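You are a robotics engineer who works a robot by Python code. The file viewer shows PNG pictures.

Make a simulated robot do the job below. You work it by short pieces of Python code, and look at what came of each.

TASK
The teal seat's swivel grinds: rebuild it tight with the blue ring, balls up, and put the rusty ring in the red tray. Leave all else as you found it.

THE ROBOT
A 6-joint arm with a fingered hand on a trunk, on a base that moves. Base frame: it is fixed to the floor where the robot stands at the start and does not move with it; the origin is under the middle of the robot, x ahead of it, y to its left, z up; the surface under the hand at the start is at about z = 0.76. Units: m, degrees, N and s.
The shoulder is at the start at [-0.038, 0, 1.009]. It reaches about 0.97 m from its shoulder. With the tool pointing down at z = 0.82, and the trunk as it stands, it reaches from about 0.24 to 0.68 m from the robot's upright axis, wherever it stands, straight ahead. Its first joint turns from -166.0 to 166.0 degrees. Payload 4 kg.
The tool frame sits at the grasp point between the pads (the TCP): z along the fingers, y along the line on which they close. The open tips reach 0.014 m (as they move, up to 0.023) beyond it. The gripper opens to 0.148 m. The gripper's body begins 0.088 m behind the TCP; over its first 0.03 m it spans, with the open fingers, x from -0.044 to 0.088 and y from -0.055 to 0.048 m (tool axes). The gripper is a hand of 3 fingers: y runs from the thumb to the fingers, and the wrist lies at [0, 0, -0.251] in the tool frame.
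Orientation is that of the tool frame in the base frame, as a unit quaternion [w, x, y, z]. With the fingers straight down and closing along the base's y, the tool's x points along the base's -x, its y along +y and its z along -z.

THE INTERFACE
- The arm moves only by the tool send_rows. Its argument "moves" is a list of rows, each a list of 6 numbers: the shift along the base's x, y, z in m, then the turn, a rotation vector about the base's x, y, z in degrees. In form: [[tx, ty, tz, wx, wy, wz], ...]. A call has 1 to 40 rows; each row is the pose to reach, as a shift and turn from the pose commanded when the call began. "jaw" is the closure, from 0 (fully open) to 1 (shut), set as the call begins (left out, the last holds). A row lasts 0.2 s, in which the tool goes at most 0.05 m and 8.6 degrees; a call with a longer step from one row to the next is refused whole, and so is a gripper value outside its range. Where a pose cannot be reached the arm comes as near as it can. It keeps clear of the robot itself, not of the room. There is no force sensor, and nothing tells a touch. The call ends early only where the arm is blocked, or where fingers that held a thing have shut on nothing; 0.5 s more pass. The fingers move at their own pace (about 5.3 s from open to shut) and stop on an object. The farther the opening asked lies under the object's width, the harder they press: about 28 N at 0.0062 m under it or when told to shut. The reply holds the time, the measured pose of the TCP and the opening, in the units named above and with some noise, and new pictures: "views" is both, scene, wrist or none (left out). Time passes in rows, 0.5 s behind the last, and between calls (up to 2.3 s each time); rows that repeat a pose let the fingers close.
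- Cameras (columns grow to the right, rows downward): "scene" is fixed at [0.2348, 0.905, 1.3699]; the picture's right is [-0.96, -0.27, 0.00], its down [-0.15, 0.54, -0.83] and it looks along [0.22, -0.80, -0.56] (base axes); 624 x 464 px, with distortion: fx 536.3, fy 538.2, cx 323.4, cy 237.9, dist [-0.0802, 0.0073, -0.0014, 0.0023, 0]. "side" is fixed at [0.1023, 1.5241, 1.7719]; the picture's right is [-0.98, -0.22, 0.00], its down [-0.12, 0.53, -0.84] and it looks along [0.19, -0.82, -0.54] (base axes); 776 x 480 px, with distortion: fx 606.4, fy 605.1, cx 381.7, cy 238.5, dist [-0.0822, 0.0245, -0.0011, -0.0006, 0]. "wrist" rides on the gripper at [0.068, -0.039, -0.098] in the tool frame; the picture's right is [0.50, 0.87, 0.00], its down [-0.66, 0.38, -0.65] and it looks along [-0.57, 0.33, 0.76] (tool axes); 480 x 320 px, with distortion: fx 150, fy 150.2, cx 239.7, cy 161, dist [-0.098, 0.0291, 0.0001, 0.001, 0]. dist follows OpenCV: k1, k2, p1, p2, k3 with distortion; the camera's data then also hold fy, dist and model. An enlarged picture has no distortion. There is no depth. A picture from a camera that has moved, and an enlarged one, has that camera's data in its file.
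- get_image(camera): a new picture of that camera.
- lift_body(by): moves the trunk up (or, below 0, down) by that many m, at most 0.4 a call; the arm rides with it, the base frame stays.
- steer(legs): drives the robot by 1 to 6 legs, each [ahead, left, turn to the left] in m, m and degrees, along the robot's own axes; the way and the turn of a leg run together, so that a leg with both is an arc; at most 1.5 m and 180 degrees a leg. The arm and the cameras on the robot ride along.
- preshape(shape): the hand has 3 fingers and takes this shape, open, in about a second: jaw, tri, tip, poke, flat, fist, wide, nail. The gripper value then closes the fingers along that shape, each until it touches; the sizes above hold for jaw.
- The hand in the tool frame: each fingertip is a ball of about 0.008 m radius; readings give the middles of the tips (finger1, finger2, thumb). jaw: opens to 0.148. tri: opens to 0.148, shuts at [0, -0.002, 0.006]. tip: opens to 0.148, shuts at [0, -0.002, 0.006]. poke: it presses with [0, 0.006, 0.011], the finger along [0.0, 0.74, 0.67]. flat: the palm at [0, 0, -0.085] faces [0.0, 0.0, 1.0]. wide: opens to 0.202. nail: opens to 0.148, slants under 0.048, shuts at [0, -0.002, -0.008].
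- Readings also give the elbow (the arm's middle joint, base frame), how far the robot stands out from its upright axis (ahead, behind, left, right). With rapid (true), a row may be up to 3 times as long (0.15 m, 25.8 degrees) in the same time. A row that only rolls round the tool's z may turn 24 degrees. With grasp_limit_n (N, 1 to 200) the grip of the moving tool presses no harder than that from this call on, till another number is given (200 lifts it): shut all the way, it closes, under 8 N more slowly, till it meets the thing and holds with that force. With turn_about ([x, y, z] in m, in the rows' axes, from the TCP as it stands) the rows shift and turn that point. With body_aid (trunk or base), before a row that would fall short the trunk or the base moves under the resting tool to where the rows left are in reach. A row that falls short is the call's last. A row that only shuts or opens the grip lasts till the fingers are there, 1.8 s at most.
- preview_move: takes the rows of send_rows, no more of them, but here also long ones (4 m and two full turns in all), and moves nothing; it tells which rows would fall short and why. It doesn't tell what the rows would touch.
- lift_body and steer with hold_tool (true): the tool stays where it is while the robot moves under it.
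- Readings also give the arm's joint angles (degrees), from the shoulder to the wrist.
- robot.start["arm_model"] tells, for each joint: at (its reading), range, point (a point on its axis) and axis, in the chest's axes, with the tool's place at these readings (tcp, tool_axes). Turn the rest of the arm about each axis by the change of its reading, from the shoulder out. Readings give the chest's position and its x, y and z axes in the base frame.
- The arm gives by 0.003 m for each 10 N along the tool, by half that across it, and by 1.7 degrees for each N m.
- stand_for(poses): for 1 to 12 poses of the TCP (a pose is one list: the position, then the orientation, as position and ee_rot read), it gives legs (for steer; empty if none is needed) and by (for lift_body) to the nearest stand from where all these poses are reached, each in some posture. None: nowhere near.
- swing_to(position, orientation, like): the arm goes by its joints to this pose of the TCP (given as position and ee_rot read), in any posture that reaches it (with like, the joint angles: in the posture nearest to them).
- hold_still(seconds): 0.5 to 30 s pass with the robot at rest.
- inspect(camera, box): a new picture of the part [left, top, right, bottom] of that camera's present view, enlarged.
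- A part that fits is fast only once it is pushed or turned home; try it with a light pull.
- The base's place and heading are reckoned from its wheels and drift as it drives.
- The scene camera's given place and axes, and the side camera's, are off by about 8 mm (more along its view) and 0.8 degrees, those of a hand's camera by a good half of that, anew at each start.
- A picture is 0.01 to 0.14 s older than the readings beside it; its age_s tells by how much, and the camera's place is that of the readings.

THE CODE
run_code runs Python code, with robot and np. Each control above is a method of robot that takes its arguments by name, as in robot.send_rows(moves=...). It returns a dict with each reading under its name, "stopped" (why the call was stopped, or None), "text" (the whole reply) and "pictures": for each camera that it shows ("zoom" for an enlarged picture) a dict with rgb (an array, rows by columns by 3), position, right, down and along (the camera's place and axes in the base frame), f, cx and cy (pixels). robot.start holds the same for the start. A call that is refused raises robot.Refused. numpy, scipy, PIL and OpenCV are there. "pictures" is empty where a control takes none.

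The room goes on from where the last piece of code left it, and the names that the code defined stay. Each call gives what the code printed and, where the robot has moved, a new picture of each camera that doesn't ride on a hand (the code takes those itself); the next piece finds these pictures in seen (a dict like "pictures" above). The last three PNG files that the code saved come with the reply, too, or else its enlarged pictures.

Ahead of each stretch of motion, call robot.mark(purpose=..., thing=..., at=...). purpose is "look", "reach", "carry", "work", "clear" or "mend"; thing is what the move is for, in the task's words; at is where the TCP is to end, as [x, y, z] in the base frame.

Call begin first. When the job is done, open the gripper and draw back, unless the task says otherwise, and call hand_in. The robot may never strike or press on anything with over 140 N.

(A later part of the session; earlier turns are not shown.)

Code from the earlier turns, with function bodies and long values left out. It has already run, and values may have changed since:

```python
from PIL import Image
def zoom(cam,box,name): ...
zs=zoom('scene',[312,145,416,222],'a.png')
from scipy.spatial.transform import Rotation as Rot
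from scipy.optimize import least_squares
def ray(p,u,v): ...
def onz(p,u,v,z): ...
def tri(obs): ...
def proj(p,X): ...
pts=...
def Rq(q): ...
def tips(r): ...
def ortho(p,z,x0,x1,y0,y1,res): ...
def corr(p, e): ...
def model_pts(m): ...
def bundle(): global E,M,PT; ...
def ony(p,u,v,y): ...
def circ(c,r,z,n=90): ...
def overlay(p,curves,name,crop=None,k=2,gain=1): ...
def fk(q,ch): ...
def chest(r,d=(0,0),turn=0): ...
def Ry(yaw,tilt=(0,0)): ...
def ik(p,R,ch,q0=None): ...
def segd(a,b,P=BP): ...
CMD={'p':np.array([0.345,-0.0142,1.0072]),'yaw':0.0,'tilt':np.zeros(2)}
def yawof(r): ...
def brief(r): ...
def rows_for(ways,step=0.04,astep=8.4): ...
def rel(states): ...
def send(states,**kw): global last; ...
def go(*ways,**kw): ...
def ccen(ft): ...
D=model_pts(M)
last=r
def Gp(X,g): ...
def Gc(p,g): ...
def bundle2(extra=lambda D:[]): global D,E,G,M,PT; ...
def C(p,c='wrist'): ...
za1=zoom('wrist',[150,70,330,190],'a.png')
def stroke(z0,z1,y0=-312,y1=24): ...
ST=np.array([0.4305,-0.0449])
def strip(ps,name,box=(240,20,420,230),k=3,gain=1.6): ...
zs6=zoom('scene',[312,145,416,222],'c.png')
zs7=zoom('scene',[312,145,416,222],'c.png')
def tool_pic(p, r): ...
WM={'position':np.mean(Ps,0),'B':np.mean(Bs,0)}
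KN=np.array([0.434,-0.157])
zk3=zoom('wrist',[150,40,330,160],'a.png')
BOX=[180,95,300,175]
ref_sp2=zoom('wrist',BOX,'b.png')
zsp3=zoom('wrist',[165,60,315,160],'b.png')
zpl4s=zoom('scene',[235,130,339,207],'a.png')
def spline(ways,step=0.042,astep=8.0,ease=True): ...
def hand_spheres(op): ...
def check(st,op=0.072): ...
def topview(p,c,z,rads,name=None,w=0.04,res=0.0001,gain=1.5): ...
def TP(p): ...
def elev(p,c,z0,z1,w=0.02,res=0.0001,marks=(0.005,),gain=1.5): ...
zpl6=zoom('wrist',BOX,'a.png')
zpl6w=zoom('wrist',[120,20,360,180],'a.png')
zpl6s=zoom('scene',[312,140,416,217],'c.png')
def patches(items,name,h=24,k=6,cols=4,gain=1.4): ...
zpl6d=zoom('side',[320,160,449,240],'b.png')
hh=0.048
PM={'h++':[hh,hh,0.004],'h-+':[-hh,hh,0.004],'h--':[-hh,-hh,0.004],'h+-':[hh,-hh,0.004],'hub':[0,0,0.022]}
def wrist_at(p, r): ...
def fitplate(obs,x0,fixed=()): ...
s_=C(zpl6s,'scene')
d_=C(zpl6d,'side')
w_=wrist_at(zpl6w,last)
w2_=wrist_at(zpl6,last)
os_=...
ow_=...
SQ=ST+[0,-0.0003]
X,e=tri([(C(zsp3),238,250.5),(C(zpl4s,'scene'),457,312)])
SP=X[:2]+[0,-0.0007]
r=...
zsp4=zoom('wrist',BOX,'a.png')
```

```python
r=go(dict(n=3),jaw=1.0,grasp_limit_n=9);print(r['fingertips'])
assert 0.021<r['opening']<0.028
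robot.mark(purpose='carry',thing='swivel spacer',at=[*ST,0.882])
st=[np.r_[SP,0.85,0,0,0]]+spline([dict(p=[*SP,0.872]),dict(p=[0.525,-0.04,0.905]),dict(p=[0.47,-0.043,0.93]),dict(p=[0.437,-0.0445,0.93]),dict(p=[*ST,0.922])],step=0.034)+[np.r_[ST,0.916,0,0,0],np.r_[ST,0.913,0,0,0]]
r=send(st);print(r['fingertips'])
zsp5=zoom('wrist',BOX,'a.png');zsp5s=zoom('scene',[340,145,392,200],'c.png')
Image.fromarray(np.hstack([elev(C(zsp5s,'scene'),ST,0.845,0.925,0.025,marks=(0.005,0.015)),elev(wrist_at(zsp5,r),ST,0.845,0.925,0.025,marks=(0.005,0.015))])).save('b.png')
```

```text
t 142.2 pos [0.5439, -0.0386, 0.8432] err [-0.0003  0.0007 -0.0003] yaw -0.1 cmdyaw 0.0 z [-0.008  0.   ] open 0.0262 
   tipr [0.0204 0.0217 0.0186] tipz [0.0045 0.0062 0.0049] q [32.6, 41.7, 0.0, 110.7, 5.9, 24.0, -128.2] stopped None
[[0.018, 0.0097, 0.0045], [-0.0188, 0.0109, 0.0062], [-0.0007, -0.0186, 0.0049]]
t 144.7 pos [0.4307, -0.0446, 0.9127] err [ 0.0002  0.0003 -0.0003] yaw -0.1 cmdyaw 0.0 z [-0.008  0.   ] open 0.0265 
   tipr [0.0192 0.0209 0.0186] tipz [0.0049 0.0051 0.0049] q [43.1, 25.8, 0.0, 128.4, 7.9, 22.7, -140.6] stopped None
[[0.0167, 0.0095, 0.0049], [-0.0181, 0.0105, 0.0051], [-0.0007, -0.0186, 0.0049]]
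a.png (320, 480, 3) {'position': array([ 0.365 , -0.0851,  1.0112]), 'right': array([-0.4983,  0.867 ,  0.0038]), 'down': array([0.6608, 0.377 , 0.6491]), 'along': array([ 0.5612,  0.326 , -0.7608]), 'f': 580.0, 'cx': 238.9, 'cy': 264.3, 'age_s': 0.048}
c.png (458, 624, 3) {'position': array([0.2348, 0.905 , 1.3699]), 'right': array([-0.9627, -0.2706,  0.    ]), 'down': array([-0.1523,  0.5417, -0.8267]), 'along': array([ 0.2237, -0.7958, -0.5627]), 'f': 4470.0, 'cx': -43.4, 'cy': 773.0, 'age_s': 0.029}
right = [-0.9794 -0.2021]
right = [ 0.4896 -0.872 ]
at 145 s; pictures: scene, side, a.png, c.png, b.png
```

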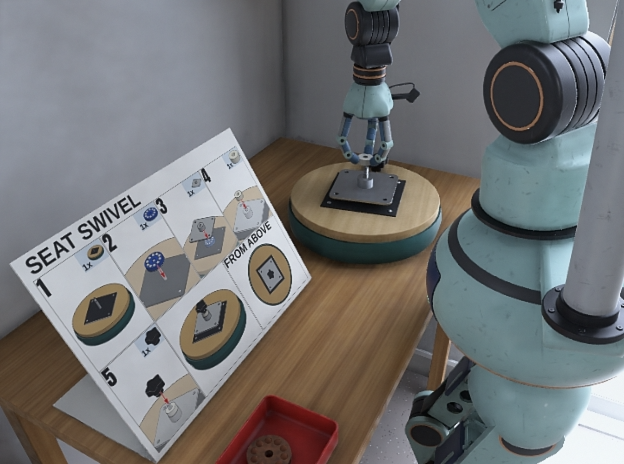

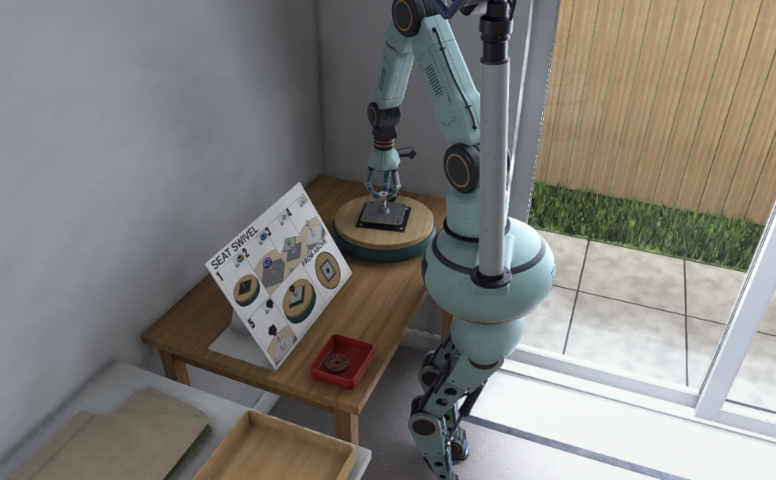

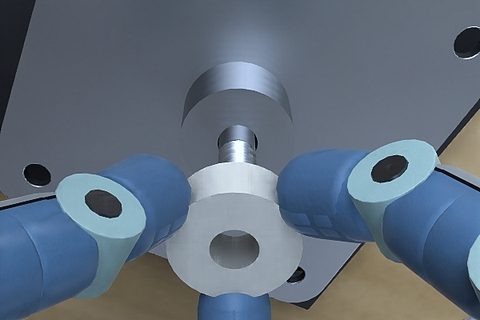

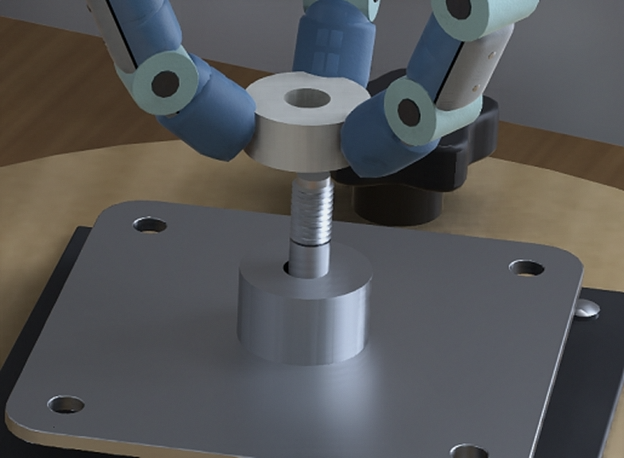

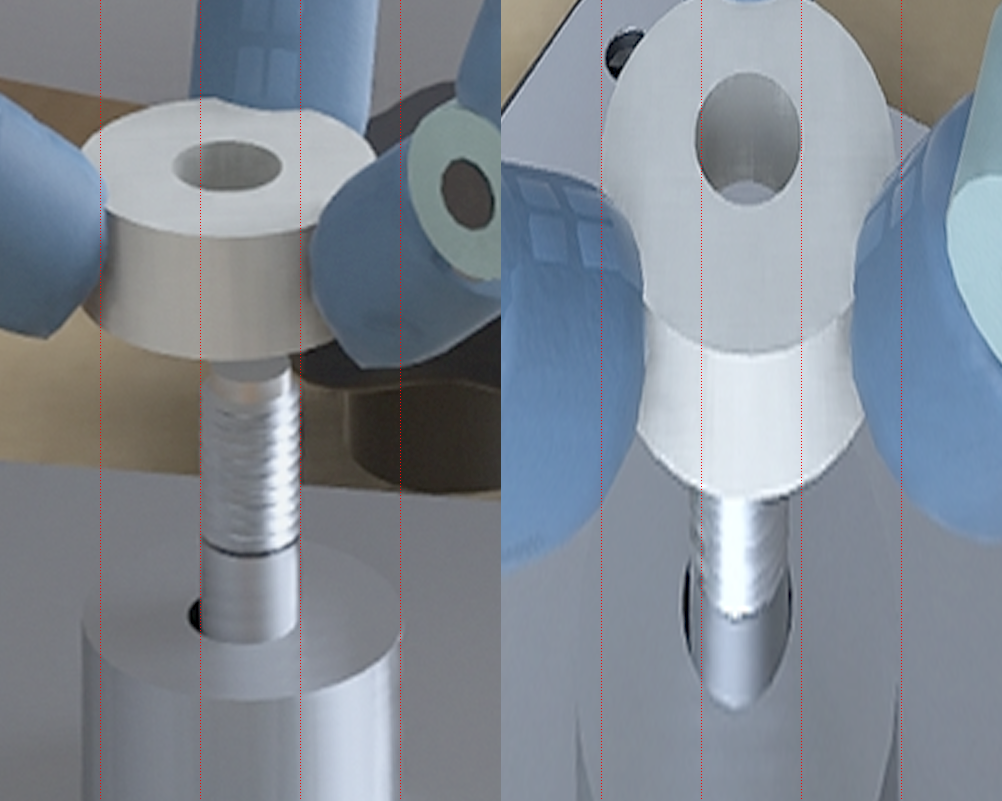

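```python
SQ=ST+[-0.0021,-0.0003]
r=go(dict(p=[*SQ,0.911],n=2),dict(p=[*SQ,0.899],n=4));print(r['fingertips'])
zz=zoom('wrist',BOX,'a.png')
zz=zoom('scene',[340,145,392,200],'c.png')
print(last['joint angles'])
topview(C(zk3),KN,0.8525,[0.025],'b.png',res=0.0002,gain=2);
```

```text
t 146.1 pos [0.4279, -0.0443, 0.9007] err [-0.0005  0.0009  0.0017] yaw -0.1 cmdyaw 0.0 z [-0.008  0.   ] open 0.0265 
   tipr [0.0192 0.0227 0.0186] tipz [0.0049 0.0054 0.0049] q [43.2, 27.6, 0.0, 128.8, 8.6, 20.6, -141.4] stopped None
[[0.0167, 0.0095, 0.0049], [-0.0196, 0.0114, 0.0054], [-0.0007, -0.0186, 0.0049]]
a.png (320, 480, 3) {'position': array([ 0.3624, -0.0841,  0.9985]), 'right': array([-0.4978,  0.8673,  0.0042]), 'down': array([0.6605, 0.3761, 0.6499]), 'along': array([ 0.5621,  0.3263, -0.76  ]), 'f': 580.0, 'cx': 238.9, 'cy': 264.3, 'age_s': 0.032}
c.png (458, 624, 3) {'position': array([0.2348, 0.905 , 1.3699]), 'right': array([-0.9627, -0.2706,  0.    ]), 'down': array([-0.1523,  0.5417, -0.8267]), 'along': array([ 0.2237, -0.7958, -0.5627]), 'f': 4470.0, 'cx': -43.4, 'cy': 773.0, 'age_s': 0.047}
[43.2, 27.6, 0.0, 128.8, 8.6, 20.6, -141.4]
at 146 s; pictures: scene, side, a.png, c.png, b.png
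```

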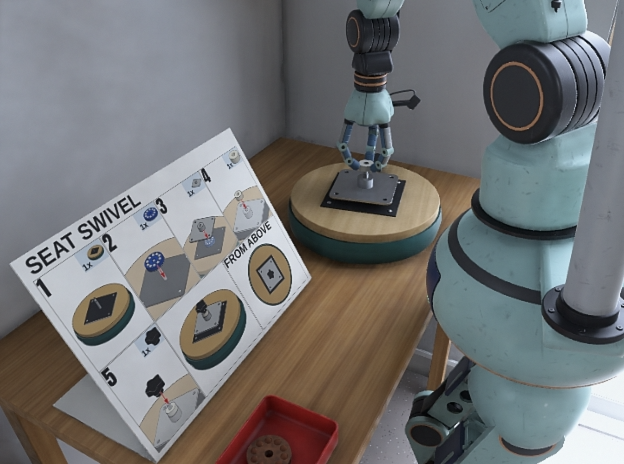

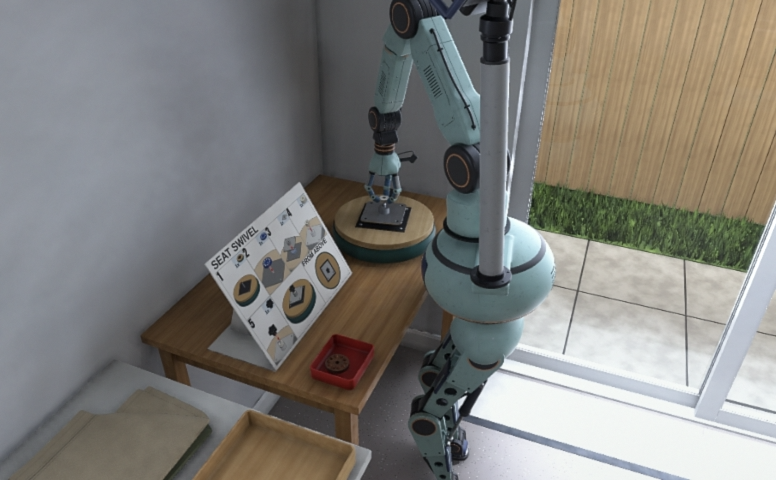

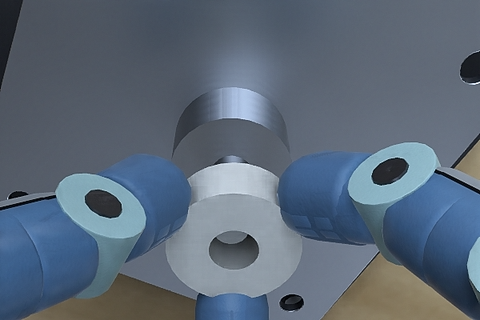

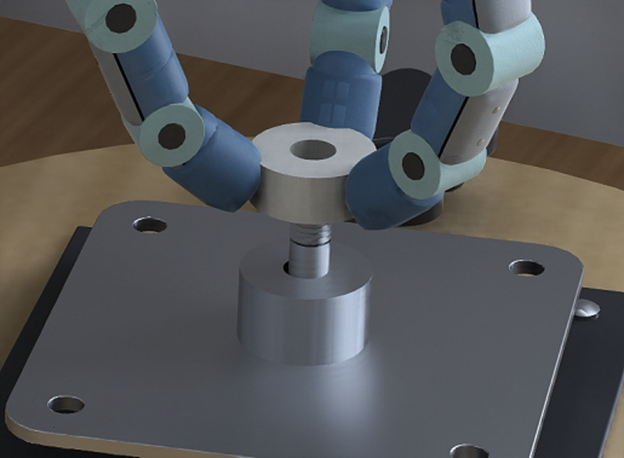

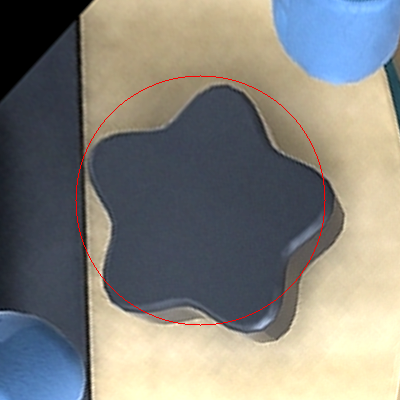

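```python
r=go(dict(p=[*SQ,0.882],n=3));print(r['fingertips'])
assert r['position'][2]<0.8855
robot.mark(purpose='clear',thing='swivel spacer',at=[*SQ,0.905])
r=go(dict(n=1),dict(p=[*SQ,0.89]),dict(p=[*SQ,0.905]),jaw=0.70)
KN=np.array([0.4322,-0.158])
robot.mark(purpose='reach',thing='swivel knob',at=[*KN,0.8515])
r=send(spline([dict(p=[0.429,-0.055,0.922],yaw=3),dict(p=[0.431,-0.11,0.92],yaw=11),dict(p=[0.432,-0.15,0.90],yaw=17),dict(p=[*KN,0.872],yaw=19)],step=0.036)+[np.r_[KN,0.86,19,0,0],np.r_[KN,0.8515,19,0,0]],jaw=0.55)
zk4=zoom('wrist',[150,70,330,190],'a.png')
topview(TP(zk4),[0,0],0.0005,[0.025,0.018],'b.png',w=0.035,gain=2)
zk4s=zoom('scene',[322,135,426,212],'c.png')
```

```text
t 147.1 pos [0.4285, -0.0454, 0.8812] err [ 0.0001 -0.0002 -0.0008] yaw -0.1 cmdyaw 0.0 z [-0.008  0.   ] open 0.0263 
   tipr [0.0201 0.0211 0.0186] tipz [0.0048 0.0051 0.0049] q [42.9, 30.4, 0.0, 128.5, 9.7, 18.2, -142.4] stopped None
[[0.0173, 0.0102, 0.0048], [-0.0182, 0.0107, 0.0051], [-0.0007, -0.0186, 0.0049]]
t 148.7 pos [0.4279, -0.0452, 0.9044] err [-0.0005  0.     -0.0006] yaw 0.0 cmdyaw 0.0 z [-0.006  0.   ] open 0.0448 
   tipr [0.03   0.0299 0.03  ] tipz [0.0059 0.0064 0.0055] q [43.3, 26.8, 0.0, 128.8, 8.4, 21.3, -141.3] stopped None
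t 150.6 pos [0.4321, -0.16, 0.8521] err [-0.0001 -0.002   0.0006] yaw 18.9 cmdyaw 19.0 z [-0.0056 -0.003 ] open 0.0663 
   tipr [0.0402 0.0413 0.0413] tipz [0.0067 0.0067 0.0058] q [52.7, 41.6, 0.0, 111.1, 8.5, 24.7, -169.6] stopped None
a.png (320, 480, 3) {'position': array([ 0.3817, -0.2162,  0.9501]), 'right': array([-0.7533,  0.6576,  0.003 ]), 'down': array([0.5006, 0.5705, 0.6512]), 'along': array([ 0.4266,  0.4919, -0.7589]), 'f': 375.5, 'cx': 239.7, 'cy': 243.7, 'age_s': 0.034}
c.png (458, 624, 3) {'position': array([0.2348, 0.905 , 1.3699]), 'right': array([-0.9627, -0.2706,  0.    ]), 'down': array([-0.1523,  0.5417, -0.8267]), 'along': array([ 0.2237, -0.7958, -0.5627]), 'f': 3187.0, 'cx': 10.4, 'cy': 611.7, 'age_s': 0.015}
at 151 s; pictures: scene, side, a.png, b.png, c.png
```

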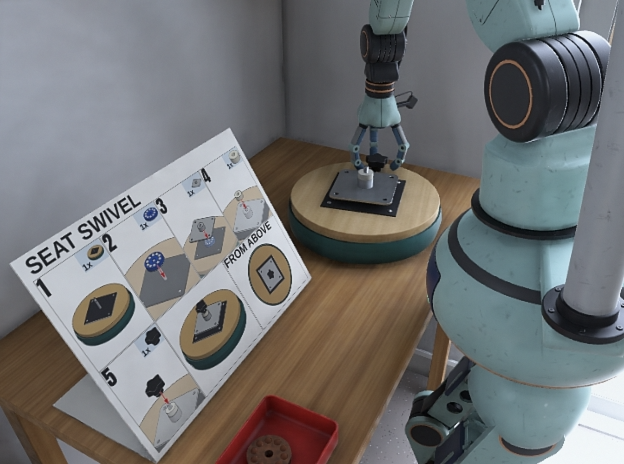

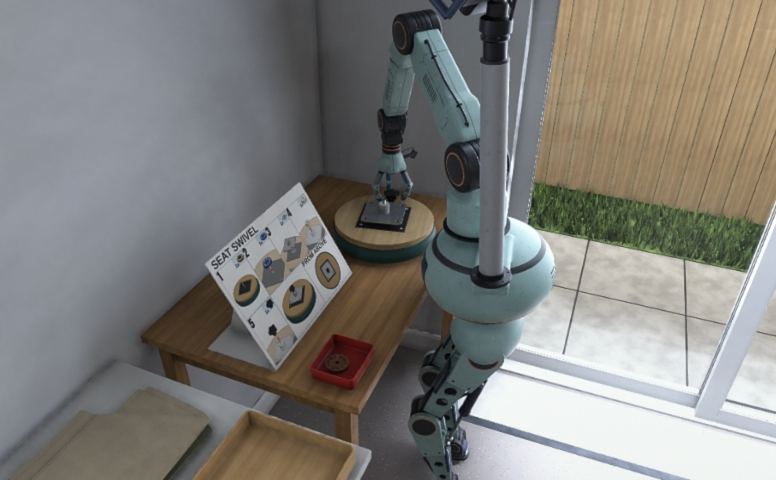

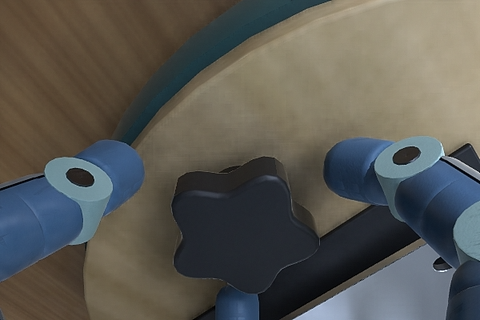

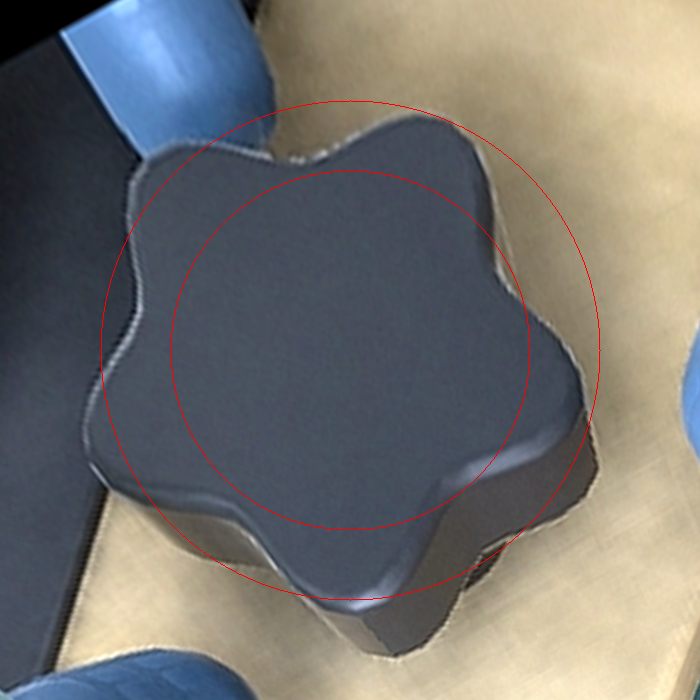

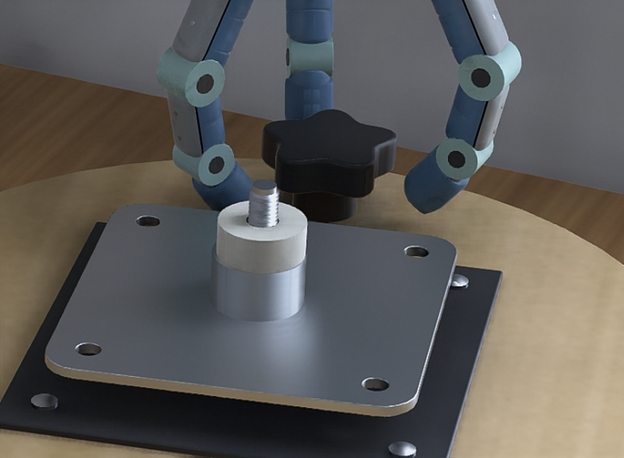

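```python
KN=KN+[-0.0004,0.0013]
r=go(dict(p=[*KN,0.8515]),dict(n=7),jaw=1.0,grasp_limit_n=12);print(r['fingertips'])
zk5=zoom('wrist',[150,70,330,190],'a.png')
assert 0.037<r['opening']<0.046
robot.mark(purpose='carry',thing='swivel knob',at=[*ST,0.908])
st=[np.r_[KN,0.858,19,0,0]]+spline([dict(p=[*KN,0.885]),dict(p=[0.431,-0.138,0.918],yaw=20),dict(p=[0.431,-0.085,0.938],yaw=23),dict(p=[0.4305,-0.052,0.938],yaw=25),dict(p=[*ST,0.93],yaw=26)],step=0.034)+[np.r_[ST,0.924,26,0,0],np.r_[ST,0.921,26,0,0]]
r=send(st);print(r['fingertips'])
zk6=zoom('wrist',[150,70,330,190],'a.png');zk6s=zoom('scene',[340,140,392,195],'a.png');zk6d=zoom('side',[320,160,449,240],'a.png')
Image.fromarray(np.hstack([topview(TP(p),[0,0],0.0005,[0.025,0.018],w=0.035,res=0.00012,gain=2) for p in(zk5,zk6)])).save('a.png')
Image.fromarray(np.hstack([elev(C(zk6s,'scene'),ST,0.855,0.94,0.03,marks=(0.005,0.012)),elev(wrist_at(zk6,r),ST,0.855,0.94,0.03,marks=(0.005,0.012))])).save('b.png')
Image.fromarray(zk6['rgb']).save('c.png')
```

```text
t 152.3 pos [0.4319, -0.1567, 0.8529] err [0.0001 0.     0.0014] yaw 18.9 cmdyaw 19.0 z [-0.0033 -0.0046] open 0.0416 
   tipr [0.0292 0.0249 0.0272] tipz [0.0049 0.0052 0.0052] q [52.6, 41.5, 0.0, 111.3, 8.6, 24.5, -169.6] stopped None
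[[0.0252, 0.0148, 0.0049], [-0.0215, 0.0126, 0.0052], [0.0005, -0.0272, 0.0052]]
a.png (320, 480, 3) {'position': array([ 0.3807, -0.2169,  0.9506]), 'right': array([-0.7519,  0.6592,  0.0011]), 'down': array([0.5015, 0.571 , 0.65  ]), 'along': array([ 0.4278,  0.4893, -0.76  ]), 'f': 375.5, 'cx': 239.7, 'cy': 243.7, 'age_s': 0.035}
t 154.6 pos [0.4295, -0.0436, 0.9207] err [-0.001   0.0013 -0.0003] yaw 25.8 cmdyaw 26.0 z [-0.0052  0.005 ] open 0.0415 
   tipr [0.0292 0.0256 0.0272] tipz [0.0049 0.0049 0.0052] q [43.3, 24.6, 0.0, 128.6, 8.1, 23.8, -166.8] stopped None
[[0.0252, 0.0148, 0.0049], [-0.022, 0.0131, 0.0049], [0.0005, -0.0272, 0.0052]]
a.png (320, 480, 3) {'position': array([ 0.3873, -0.1093,  1.0183]), 'right': array([-0.8282,  0.5604,  0.0062]), 'down': array([0.4275, 0.6245, 0.6537]), 'along': array([ 0.3625,  0.5441, -0.7567]), 'f': 375.5, 'cx': 239.7, 'cy': 243.7, 'age_s': 0.036}
a.png (458, 624, 3) {'position': array([0.2348, 0.905 , 1.3699]), 'right': array([-0.9627, -0.2706,  0.    ]), 'down': array([-0.1523,  0.5417, -0.8267]), 'along': array([ 0.2237, -0.7958, -0.5627]), 'f': 4462.9, 'cx': -42.8, 'cy': 813.8, 'age_s': 0.017}
a.png (481, 776, 3) {'position': array([0.1023, 1.5241, 1.7719]), 'right': array([-0.9751, -0.2219,  0.    ]), 'down': array([-0.1201,  0.5277, -0.8409]), 'along': array([ 0.1866, -0.82  , -0.5412]), 'f': 3628.0, 'cx': 370.9, 'cy': 471.6, 'age_s': 0.026}
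right = [-0.9794 -0.2021]
right = [ 0.8149 -0.5796]
at 155 s; pictures: scene, side, a.png, b.png, c.png
```

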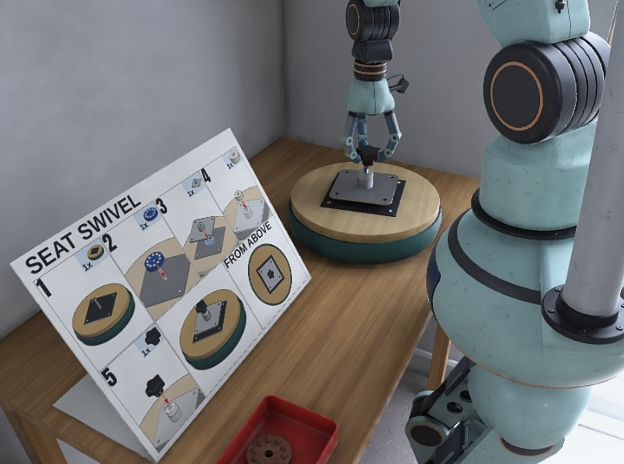

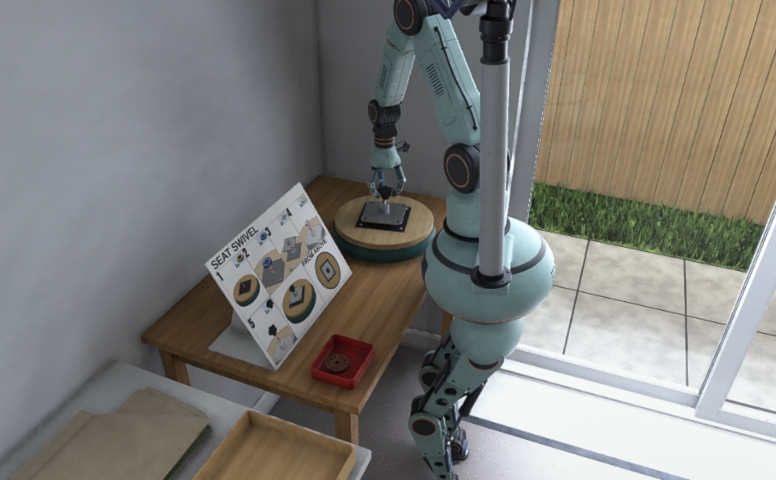

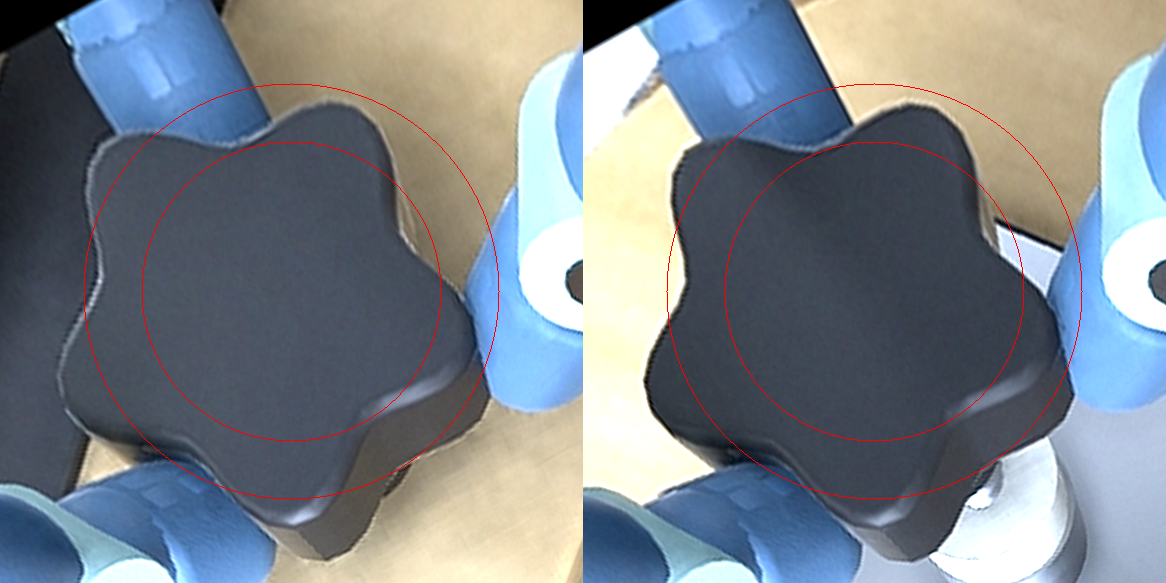

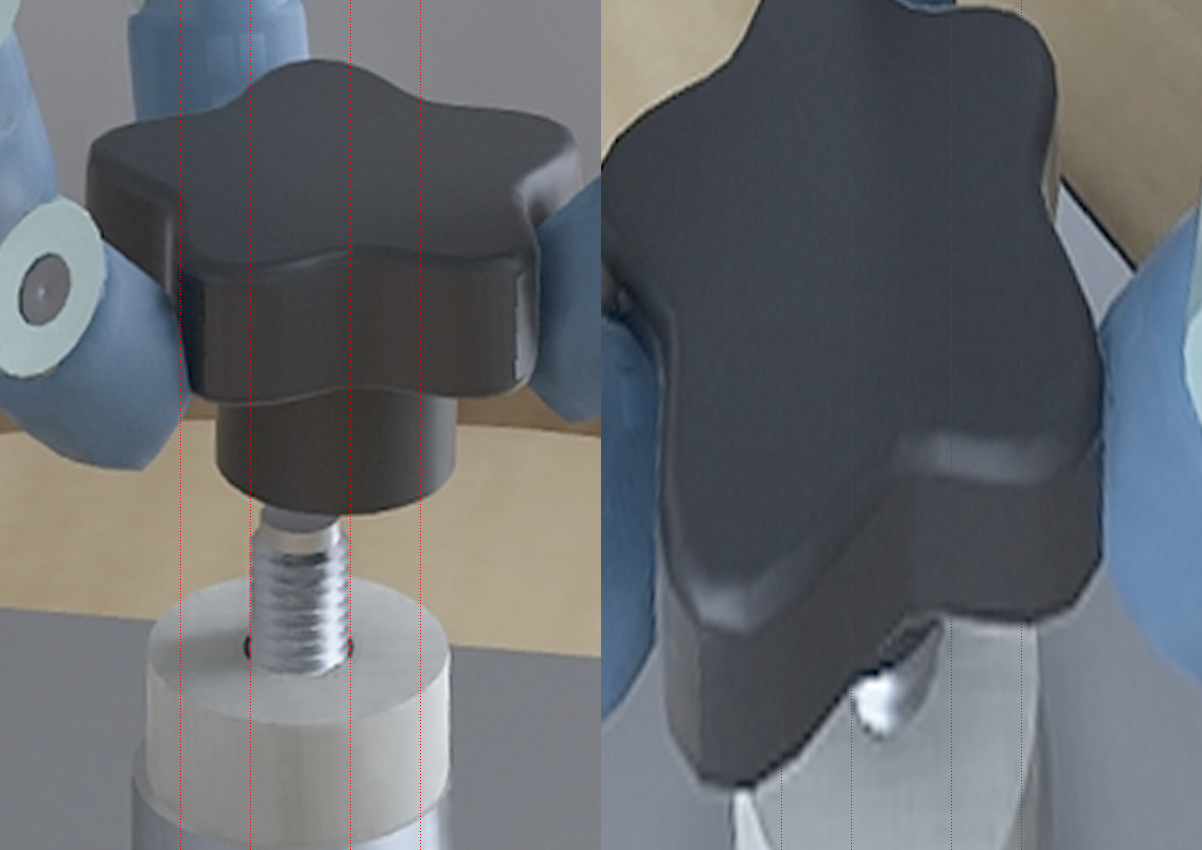

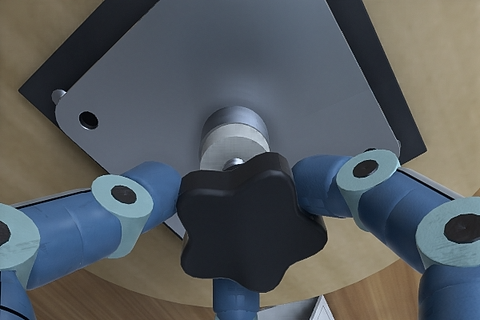

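```python
SQ=ST+[0.0037,-0.0013]
r=go(dict(p=[*SQ,0.9155],n=2))
zk7=zoom('wrist',[150,70,330,190],'c.png');zk7s=zoom('scene',[340,140,392,195],'a.png')
Image.fromarray(np.hstack([elev(C(zk7s,'scene'),ST,0.84,0.94,0.03,marks=(0.005,0.012)),elev(wrist_at(zk7,r),ST,0.84,0.94,0.03,marks=(0.005,0.015))])).save('b.png')
uvk=proj(TP(zk7),[-0.0015,0.004,0.0005]);w_=wrist_at(zk7,r)
o,d=ray(w_,*uvk);a=np.r_[ST,0]-o;a[2]=0;L=np.linalg.norm(a);a/=L;X=o+d*L/(d@a);print(uvk,X,'knob column',901+((X[:2]-ST)@[a[1],-a[0]])/0.0001)
```

```text
t 155.4 pos [0.4337, -0.0466, 0.9143] err [-0.0005 -0.0004 -0.0012] yaw 25.9 cmdyaw 26.0 z [-0.0033  0.0054] open 0.0415 
   tipr [0.0286 0.0256 0.0272] tipz [0.0052 0.0049 0.0052] q [43.1, 25.7, 0.0, 128.0, 8.2, 23.3, -166.8] stopped None
c.png (320, 480, 3) {'position': array([ 0.3921, -0.1112,  1.0135]), 'right': array([-0.8264,  0.563 ,  0.0053]), 'down': array([0.4291, 0.6236, 0.6535]), 'along': array([ 0.3646,  0.5423, -0.757 ]), 'f': 375.5, 'cx': 239.7, 'cy': 243.7, 'age_s': 0.036}
a.png (458, 624, 3) {'position': array([0.2348, 0.905 , 1.3699]), 'right': array([-0.9627, -0.2706,  0.    ]), 'down': array([-0.1523,  0.5417, -0.8267]), 'along': array([ 0.2237, -0.7958, -0.5627]), 'f': 4462.9, 'cx': -42.8, 'cy': 813.8, 'age_s': 0.017}
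right = [-0.9794 -0.2021]
right = [ 0.8484 -0.5294]
[246.5841 239.8785] [ 0.4306 -0.0449  0.9176] knob column 901.7824942754656
at 155 s; pictures: scene, side, c.png, a.png, b.png
```

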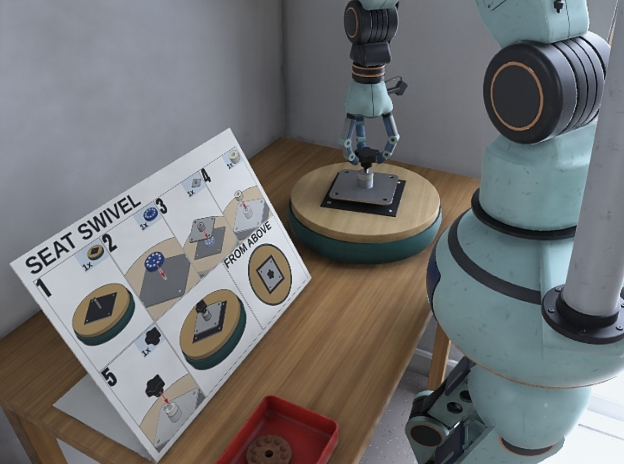

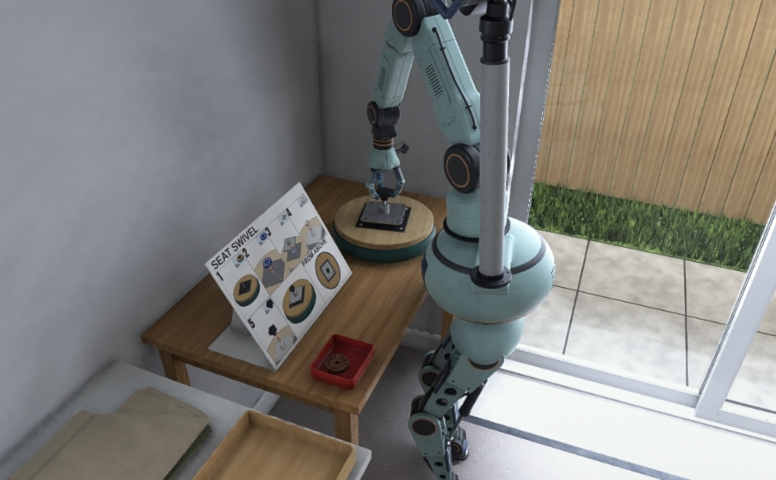

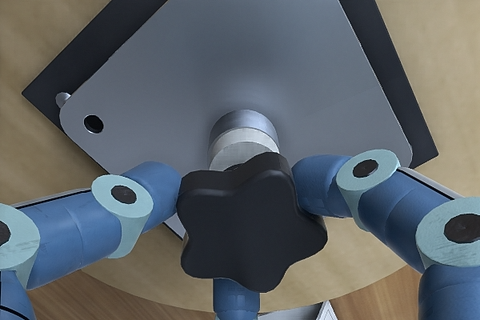

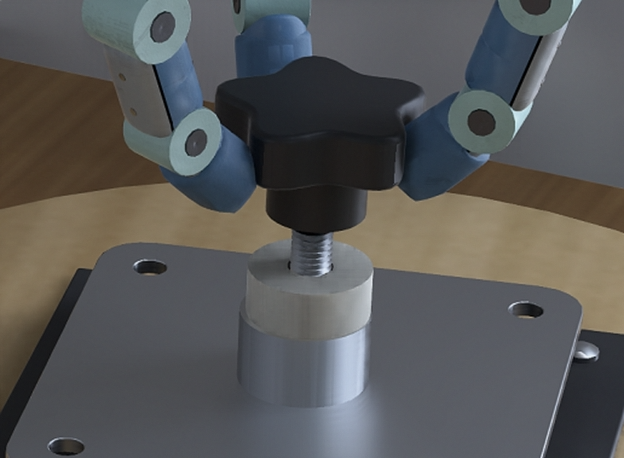

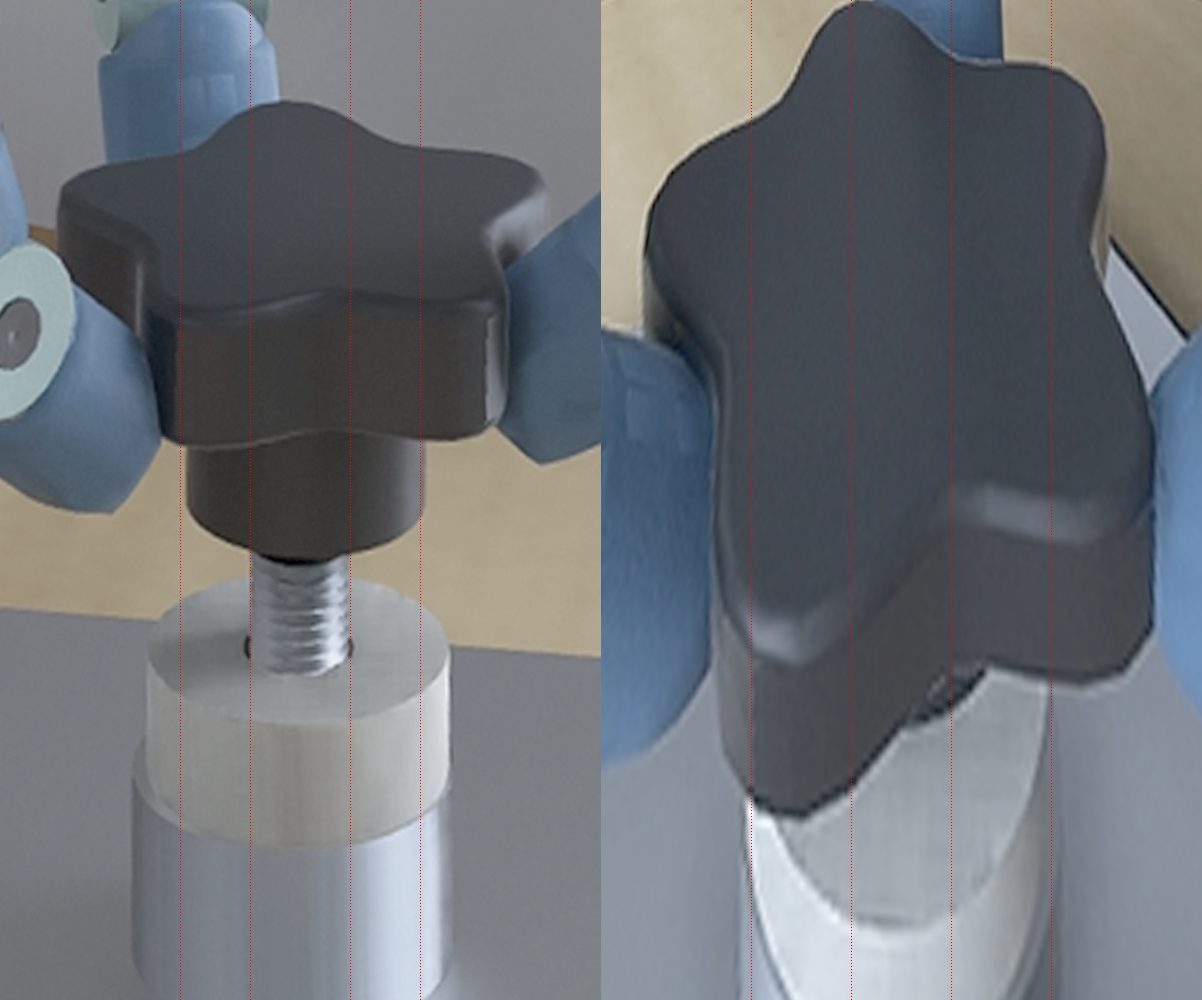

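```python
SQ=ST+[0.0039,-0.0006]
r=go(dict(p=[*SQ,0.914]),dict(p=[*SQ,0.906],n=3));print(r['fingertips'])
zk8=zoom('wrist',[150,70,330,190],'c.png');zk8s=zoom('scene',[312,145,416,222],'a.png')
strip([zs,zs6,zs7,zk8s],'a.png',(270,120,380,220))
Image.fromarray(np.hstack([elev(C(zk8s,'scene'),ST,0.85,0.93,0.03,marks=(0.005,0.012)),elev(C(zs6,'scene'),ST,0.85,0.93,0.03,marks=(0.005,0.012))])).save('b.png')
```

```text
t 156.5 pos [0.4344, -0.0447, 0.9068] err [0.     0.0008 0.0008] yaw 25.9 cmdyaw 26.0 z [-0.0048  0.003 ] open 0.0411 
   tipr [0.0293 0.0248 0.0272] tipz [0.0054 0.0049 0.0052] q [42.8, 27.0, 0.0, 127.9, 8.5, 22.2, -166.8] stopped None
[[0.0261, 0.0134, 0.0054], [-0.0211, 0.0131, 0.0049], [0.0005, -0.0272, 0.0052]]
c.png (320, 480, 3) {'position': array([ 0.3928, -0.1101,  1.0056]), 'right': array([-0.8278,  0.561 ,  0.0039]), 'down': array([0.4266, 0.625 , 0.6537]), 'along': array([ 0.3642,  0.5429, -0.7567]), 'f': 375.5, 'cx': 239.7, 'cy': 243.7, 'age_s': 0.037}
a.png (458, 624, 3) {'position': array([0.2348, 0.905 , 1.3699]), 'right': array([-0.9627, -0.2706,  0.    ]), 'down': array([-0.1523,  0.5417, -0.8267]), 'along': array([ 0.2237, -0.7958, -0.5627]), 'f': 3194.3, 'cx': 69.5, 'cy': 552.8, 'age_s': 0.018}
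right = [-0.9794 -0.2021]
right = [-0.9794 -0.2021]
at 157 s; pictures: scene, side, c.png, a.png, b.png
```

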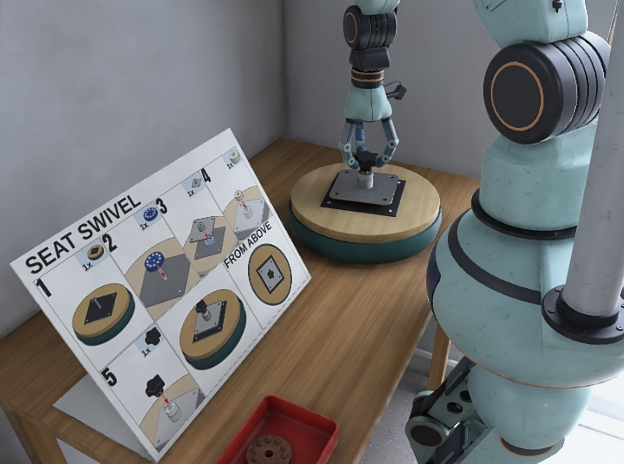

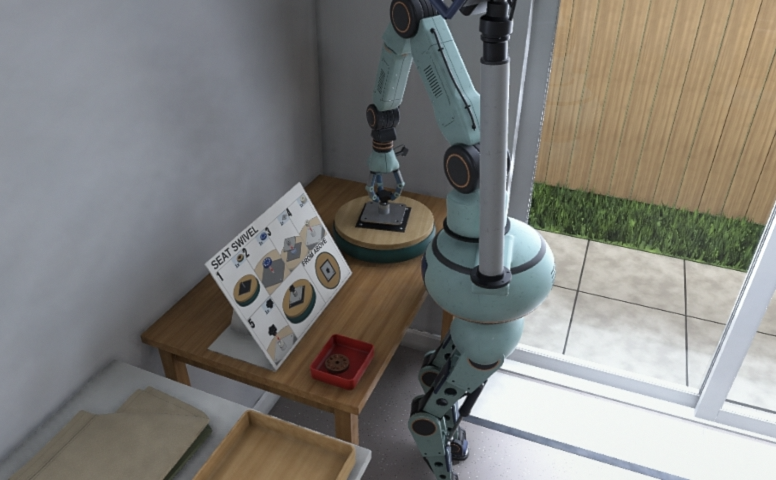

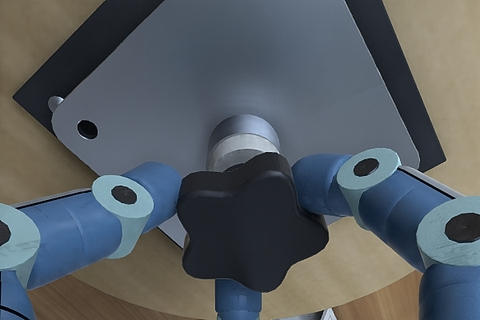

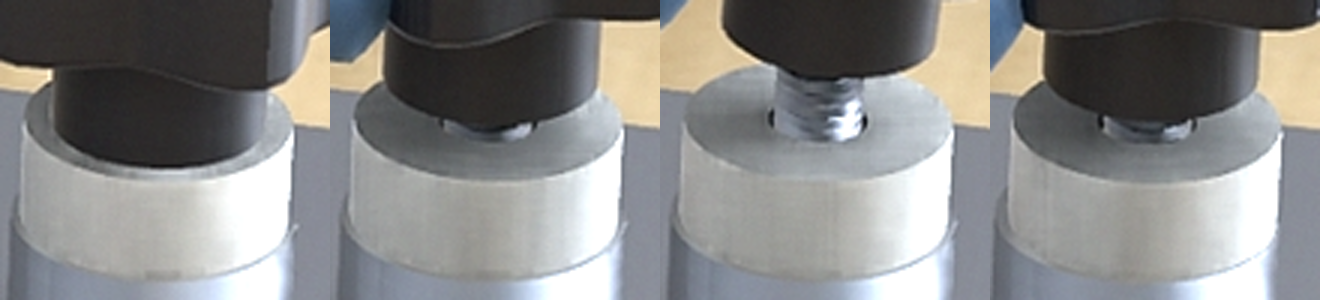

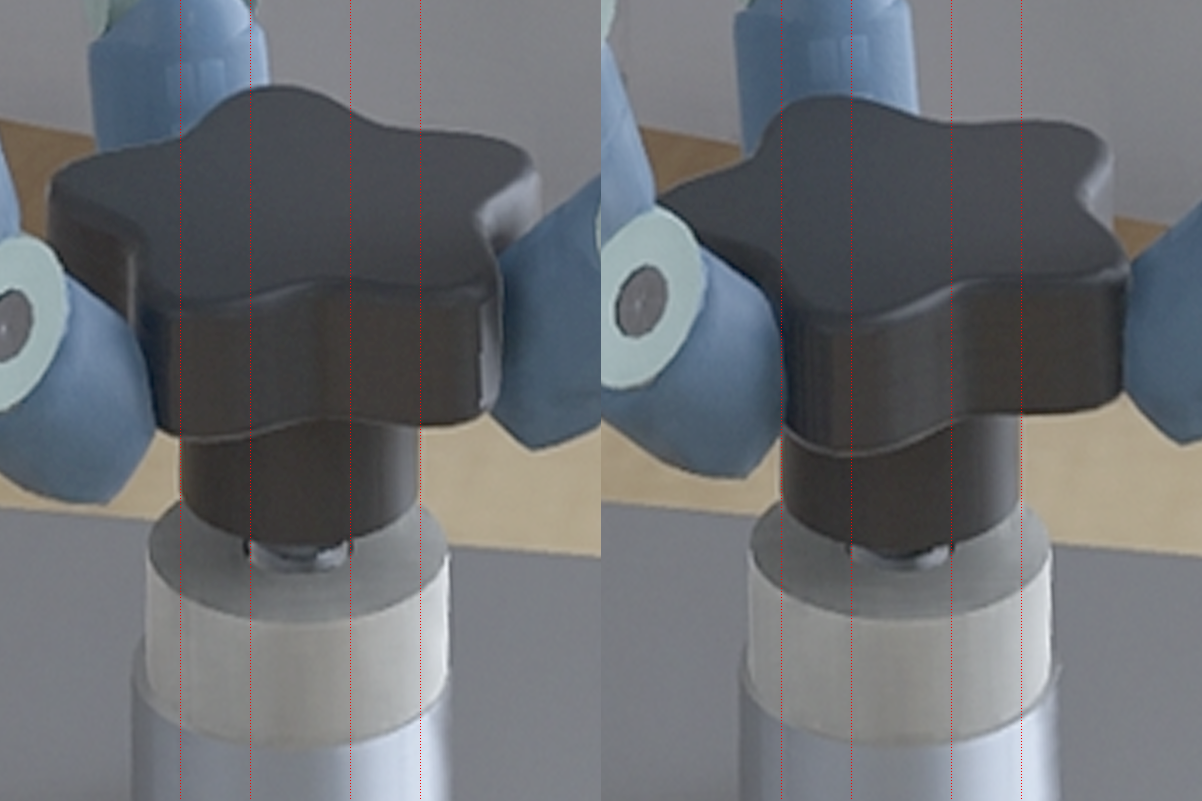

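```python
robot.mark(purpose='work',thing='swivel knob',at=[*ST,0.902])
o0=np.array([0.0037,-0.0009]);st=[]
for yw in np.r_[18,6,np.linspace(-10,-310,16)]:
    a=np.radians(yw-26);o=np.array([[np.cos(a),-np.sin(a)],[np.sin(a),np.cos(a)]])@o0
    st.append(np.r_[ST+o,0.9048+0.0015*(yw-26)/360,yw,0,0])
r=send(st,rapid=True);print(r['fingertips'])
zk9=zoom('wrist',[150,70,330,190],'c.png');zk9s=zoom('scene',[312,145,416,222],'b.png')
strip([zs,zs6,zk8s,zk9s],'a.png',(270,120,380,220))
```

```text
t 160.5 pos [0.4337, -0.0433, 0.9041] err [-0.0005  0.0009  0.0007] yaw 50.1 cmdyaw -310.0 z [ 0.0017 -0.0036] open 0.0418 
   tipr [0.0284 0.0253 0.0272] tipz [0.0048 0.0046 0.0052] q [42.6, 27.0, 0.0, 128.4, 8.8, 21.2, 168.8] stopped None
[[0.025, 0.0135, 0.0048], [-0.0217, 0.013, 0.0046], [0.0005, -0.0272, 0.0052]]
c.png (320, 480, 3) {'position': array([ 0.4214, -0.12  ,  1.0033]), 'right': array([-0.985 ,  0.1725, -0.0014]), 'down': array([0.1297, 0.7465, 0.6525]), 'along': array([ 0.1136,  0.6426, -0.7577]), 'f': 375.5, 'cx': 239.7, 'cy': 243.7, 'age_s': 0.039}
b.png (458, 624, 3) {'position': array([0.2348, 0.905 , 1.3699]), 'right': array([-0.9627, -0.2706,  0.    ]), 'down': array([-0.1523,  0.5417, -0.8267]), 'along': array([ 0.2237, -0.7958, -0.5627]), 'f': 3194.3, 'cx': 69.5, 'cy': 552.8, 'age_s': 0.02}
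at 161 s; pictures: scene, side, c.png, b.png, a.png
```

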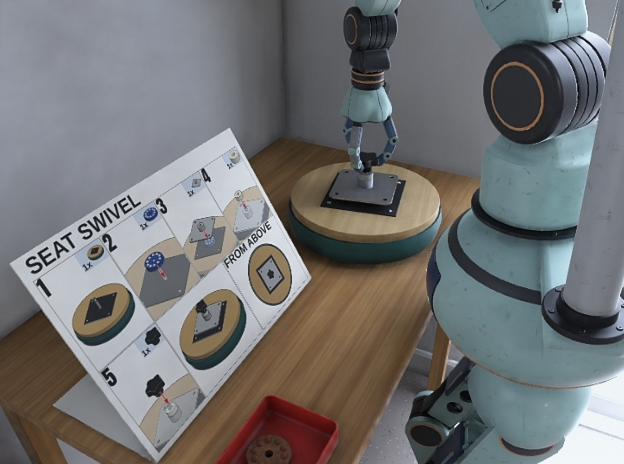

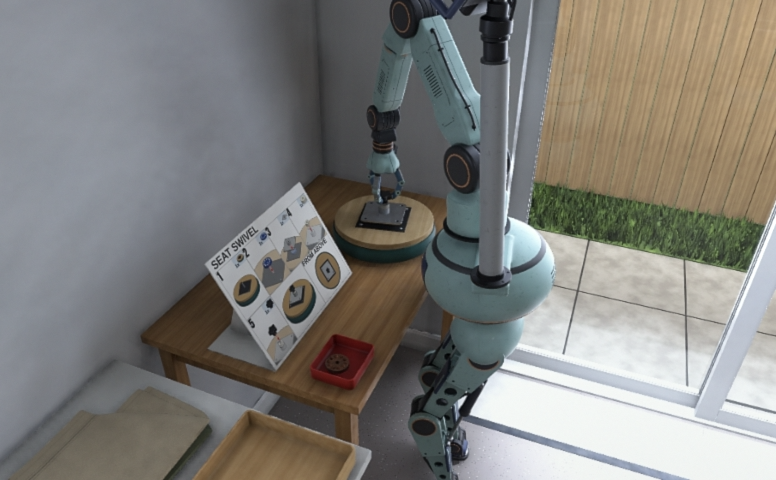

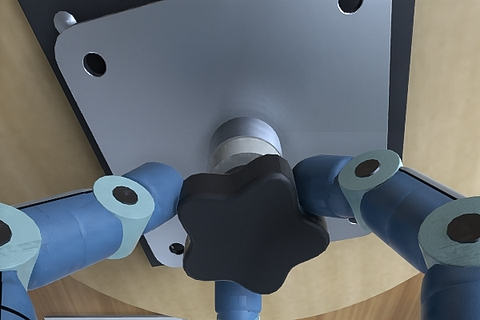

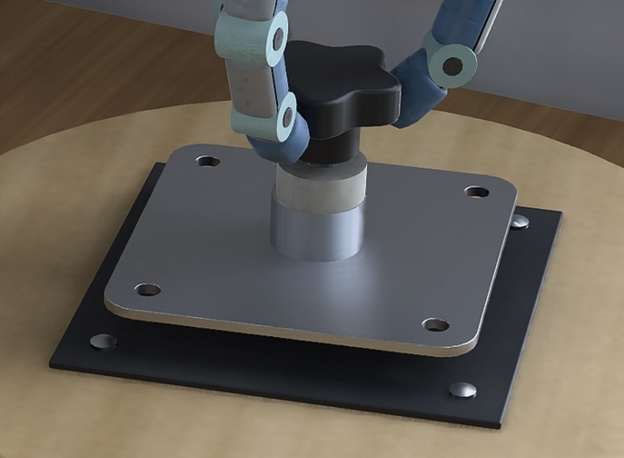

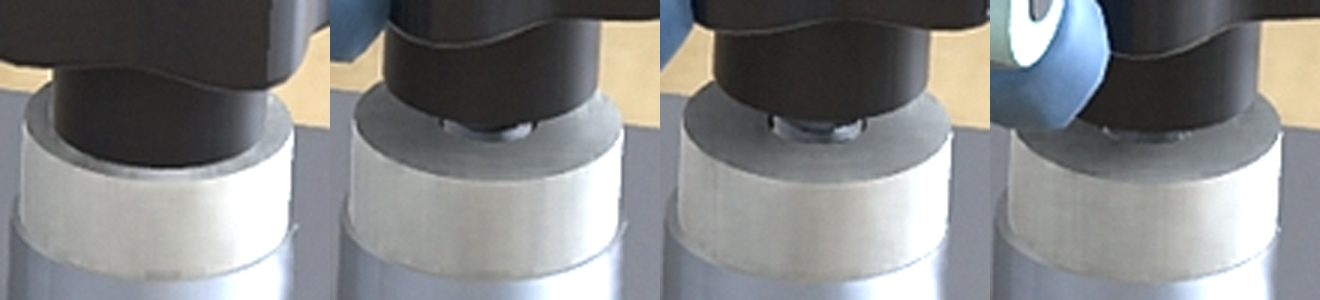

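```python
r=stroke(0.907,0.9056,26,-310)
zk10s=zoom('scene',[312,145,416,222],'b.png')
r=stroke(0.9056,0.9042,26,-310)
zk11=zoom('wrist',[150,70,330,190],'c.png');zk11s=zoom('scene',[312,145,416,222],'b.png')
strip([zs,zk9s,zk10s,zk11s],'a.png',(270,120,380,220))
```

```text
t 164.8 pos [0.4316, -0.0454, 0.9062] err [ 0.0011 -0.0005 -0.0008] yaw 26.1 cmdyaw 26.0 z [-0.0053  0.0049] open 0.0649 
   tipr [0.0403 0.0395 0.04  ] tipz [0.0048 0.0063 0.0056] q [43.2, 26.7, 0.0, 128.5, 8.9, 21.9, -168.0] stopped None
t 169.8 pos [0.4295, -0.0449, 0.9054] err [-0.001   0.     -0.0002] yaw 49.5 cmdyaw -310.0 z [-0.0001 -0.0045] open 0.043 
   tipr [0.0295 0.0246 0.0272] tipz [0.0051 0.005  0.0056] q [43.2, 26.8, 0.0, 128.9, 8.8, 20.9, 168.6] stopped None
[[0.0256, 0.0146, 0.0051], [-0.0219, 0.0111, 0.005], [0.0003, -0.0272, 0.0056]]
b.png (458, 624, 3) {'position': array([0.2348, 0.905 , 1.3699]), 'right': array([-0.9627, -0.2706,  0.    ]), 'down': array([-0.1523,  0.5417, -0.8267]), 'along': array([ 0.2237, -0.7958, -0.5627]), 'f': 3194.3, 'cx': 69.5, 'cy': 552.8, 'age_s': 0.024}
t 174.1 pos [0.4292, -0.0451, 0.9051] err [-0.0013 -0.0002 -0.0005] yaw 26.2 cmdyaw 26.0 z [-0.0019 -0.0005] open 0.0652 
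   tipr [0.0403 0.0403 0.0394] tipz [0.0056 0.0051 0.0063] q [43.1, 26.7, 0.0, 128.9, 8.9, 21.1, -167.9] stopped None
t 179.2 pos [0.4286, -0.0429, 0.9033] err [-0.0019  0.002  -0.0009] yaw 49.5 cmdyaw -310.0 z [-0.0043  0.0046] open 0.042 
   tipr [0.0292 0.0291 0.0249] tipz [0.0054 0.0048 0.0049] q [43.2, 27.1, 0.0, 128.8, 9.4, 21.1, 168.1] stopped None
[[0.0257, 0.0138, 0.0054], [-0.0256, 0.0138, 0.0048], [-0.0001, -0.0249, 0.0049]]
c.png (320, 480, 3) {'position': array([ 0.4158, -0.121 ,  1.0024]), 'right': array([-0.9833,  0.1821,  0.0026]), 'down': array([0.1389, 0.7406, 0.6575]), 'along': array([ 0.1178,  0.6469, -0.7534]), 'f': 375.5, 'cx': 239.7, 'cy': 243.7, 'age_s': 0.03}
b.png (458, 624, 3) {'position': array([0.2348, 0.905 , 1.3699]), 'right': array([-0.9627, -0.2706,  0.    ]), 'down': array([-0.1523,  0.5417, -0.8267]), 'along': array([ 0.2237, -0.7958, -0.5627]), 'f': 3194.3, 'cx': 69.5, 'cy': 552.8, 'age_s': 0.045}
at 179 s; pictures: scene, side, c.png, b.png, a.png
```

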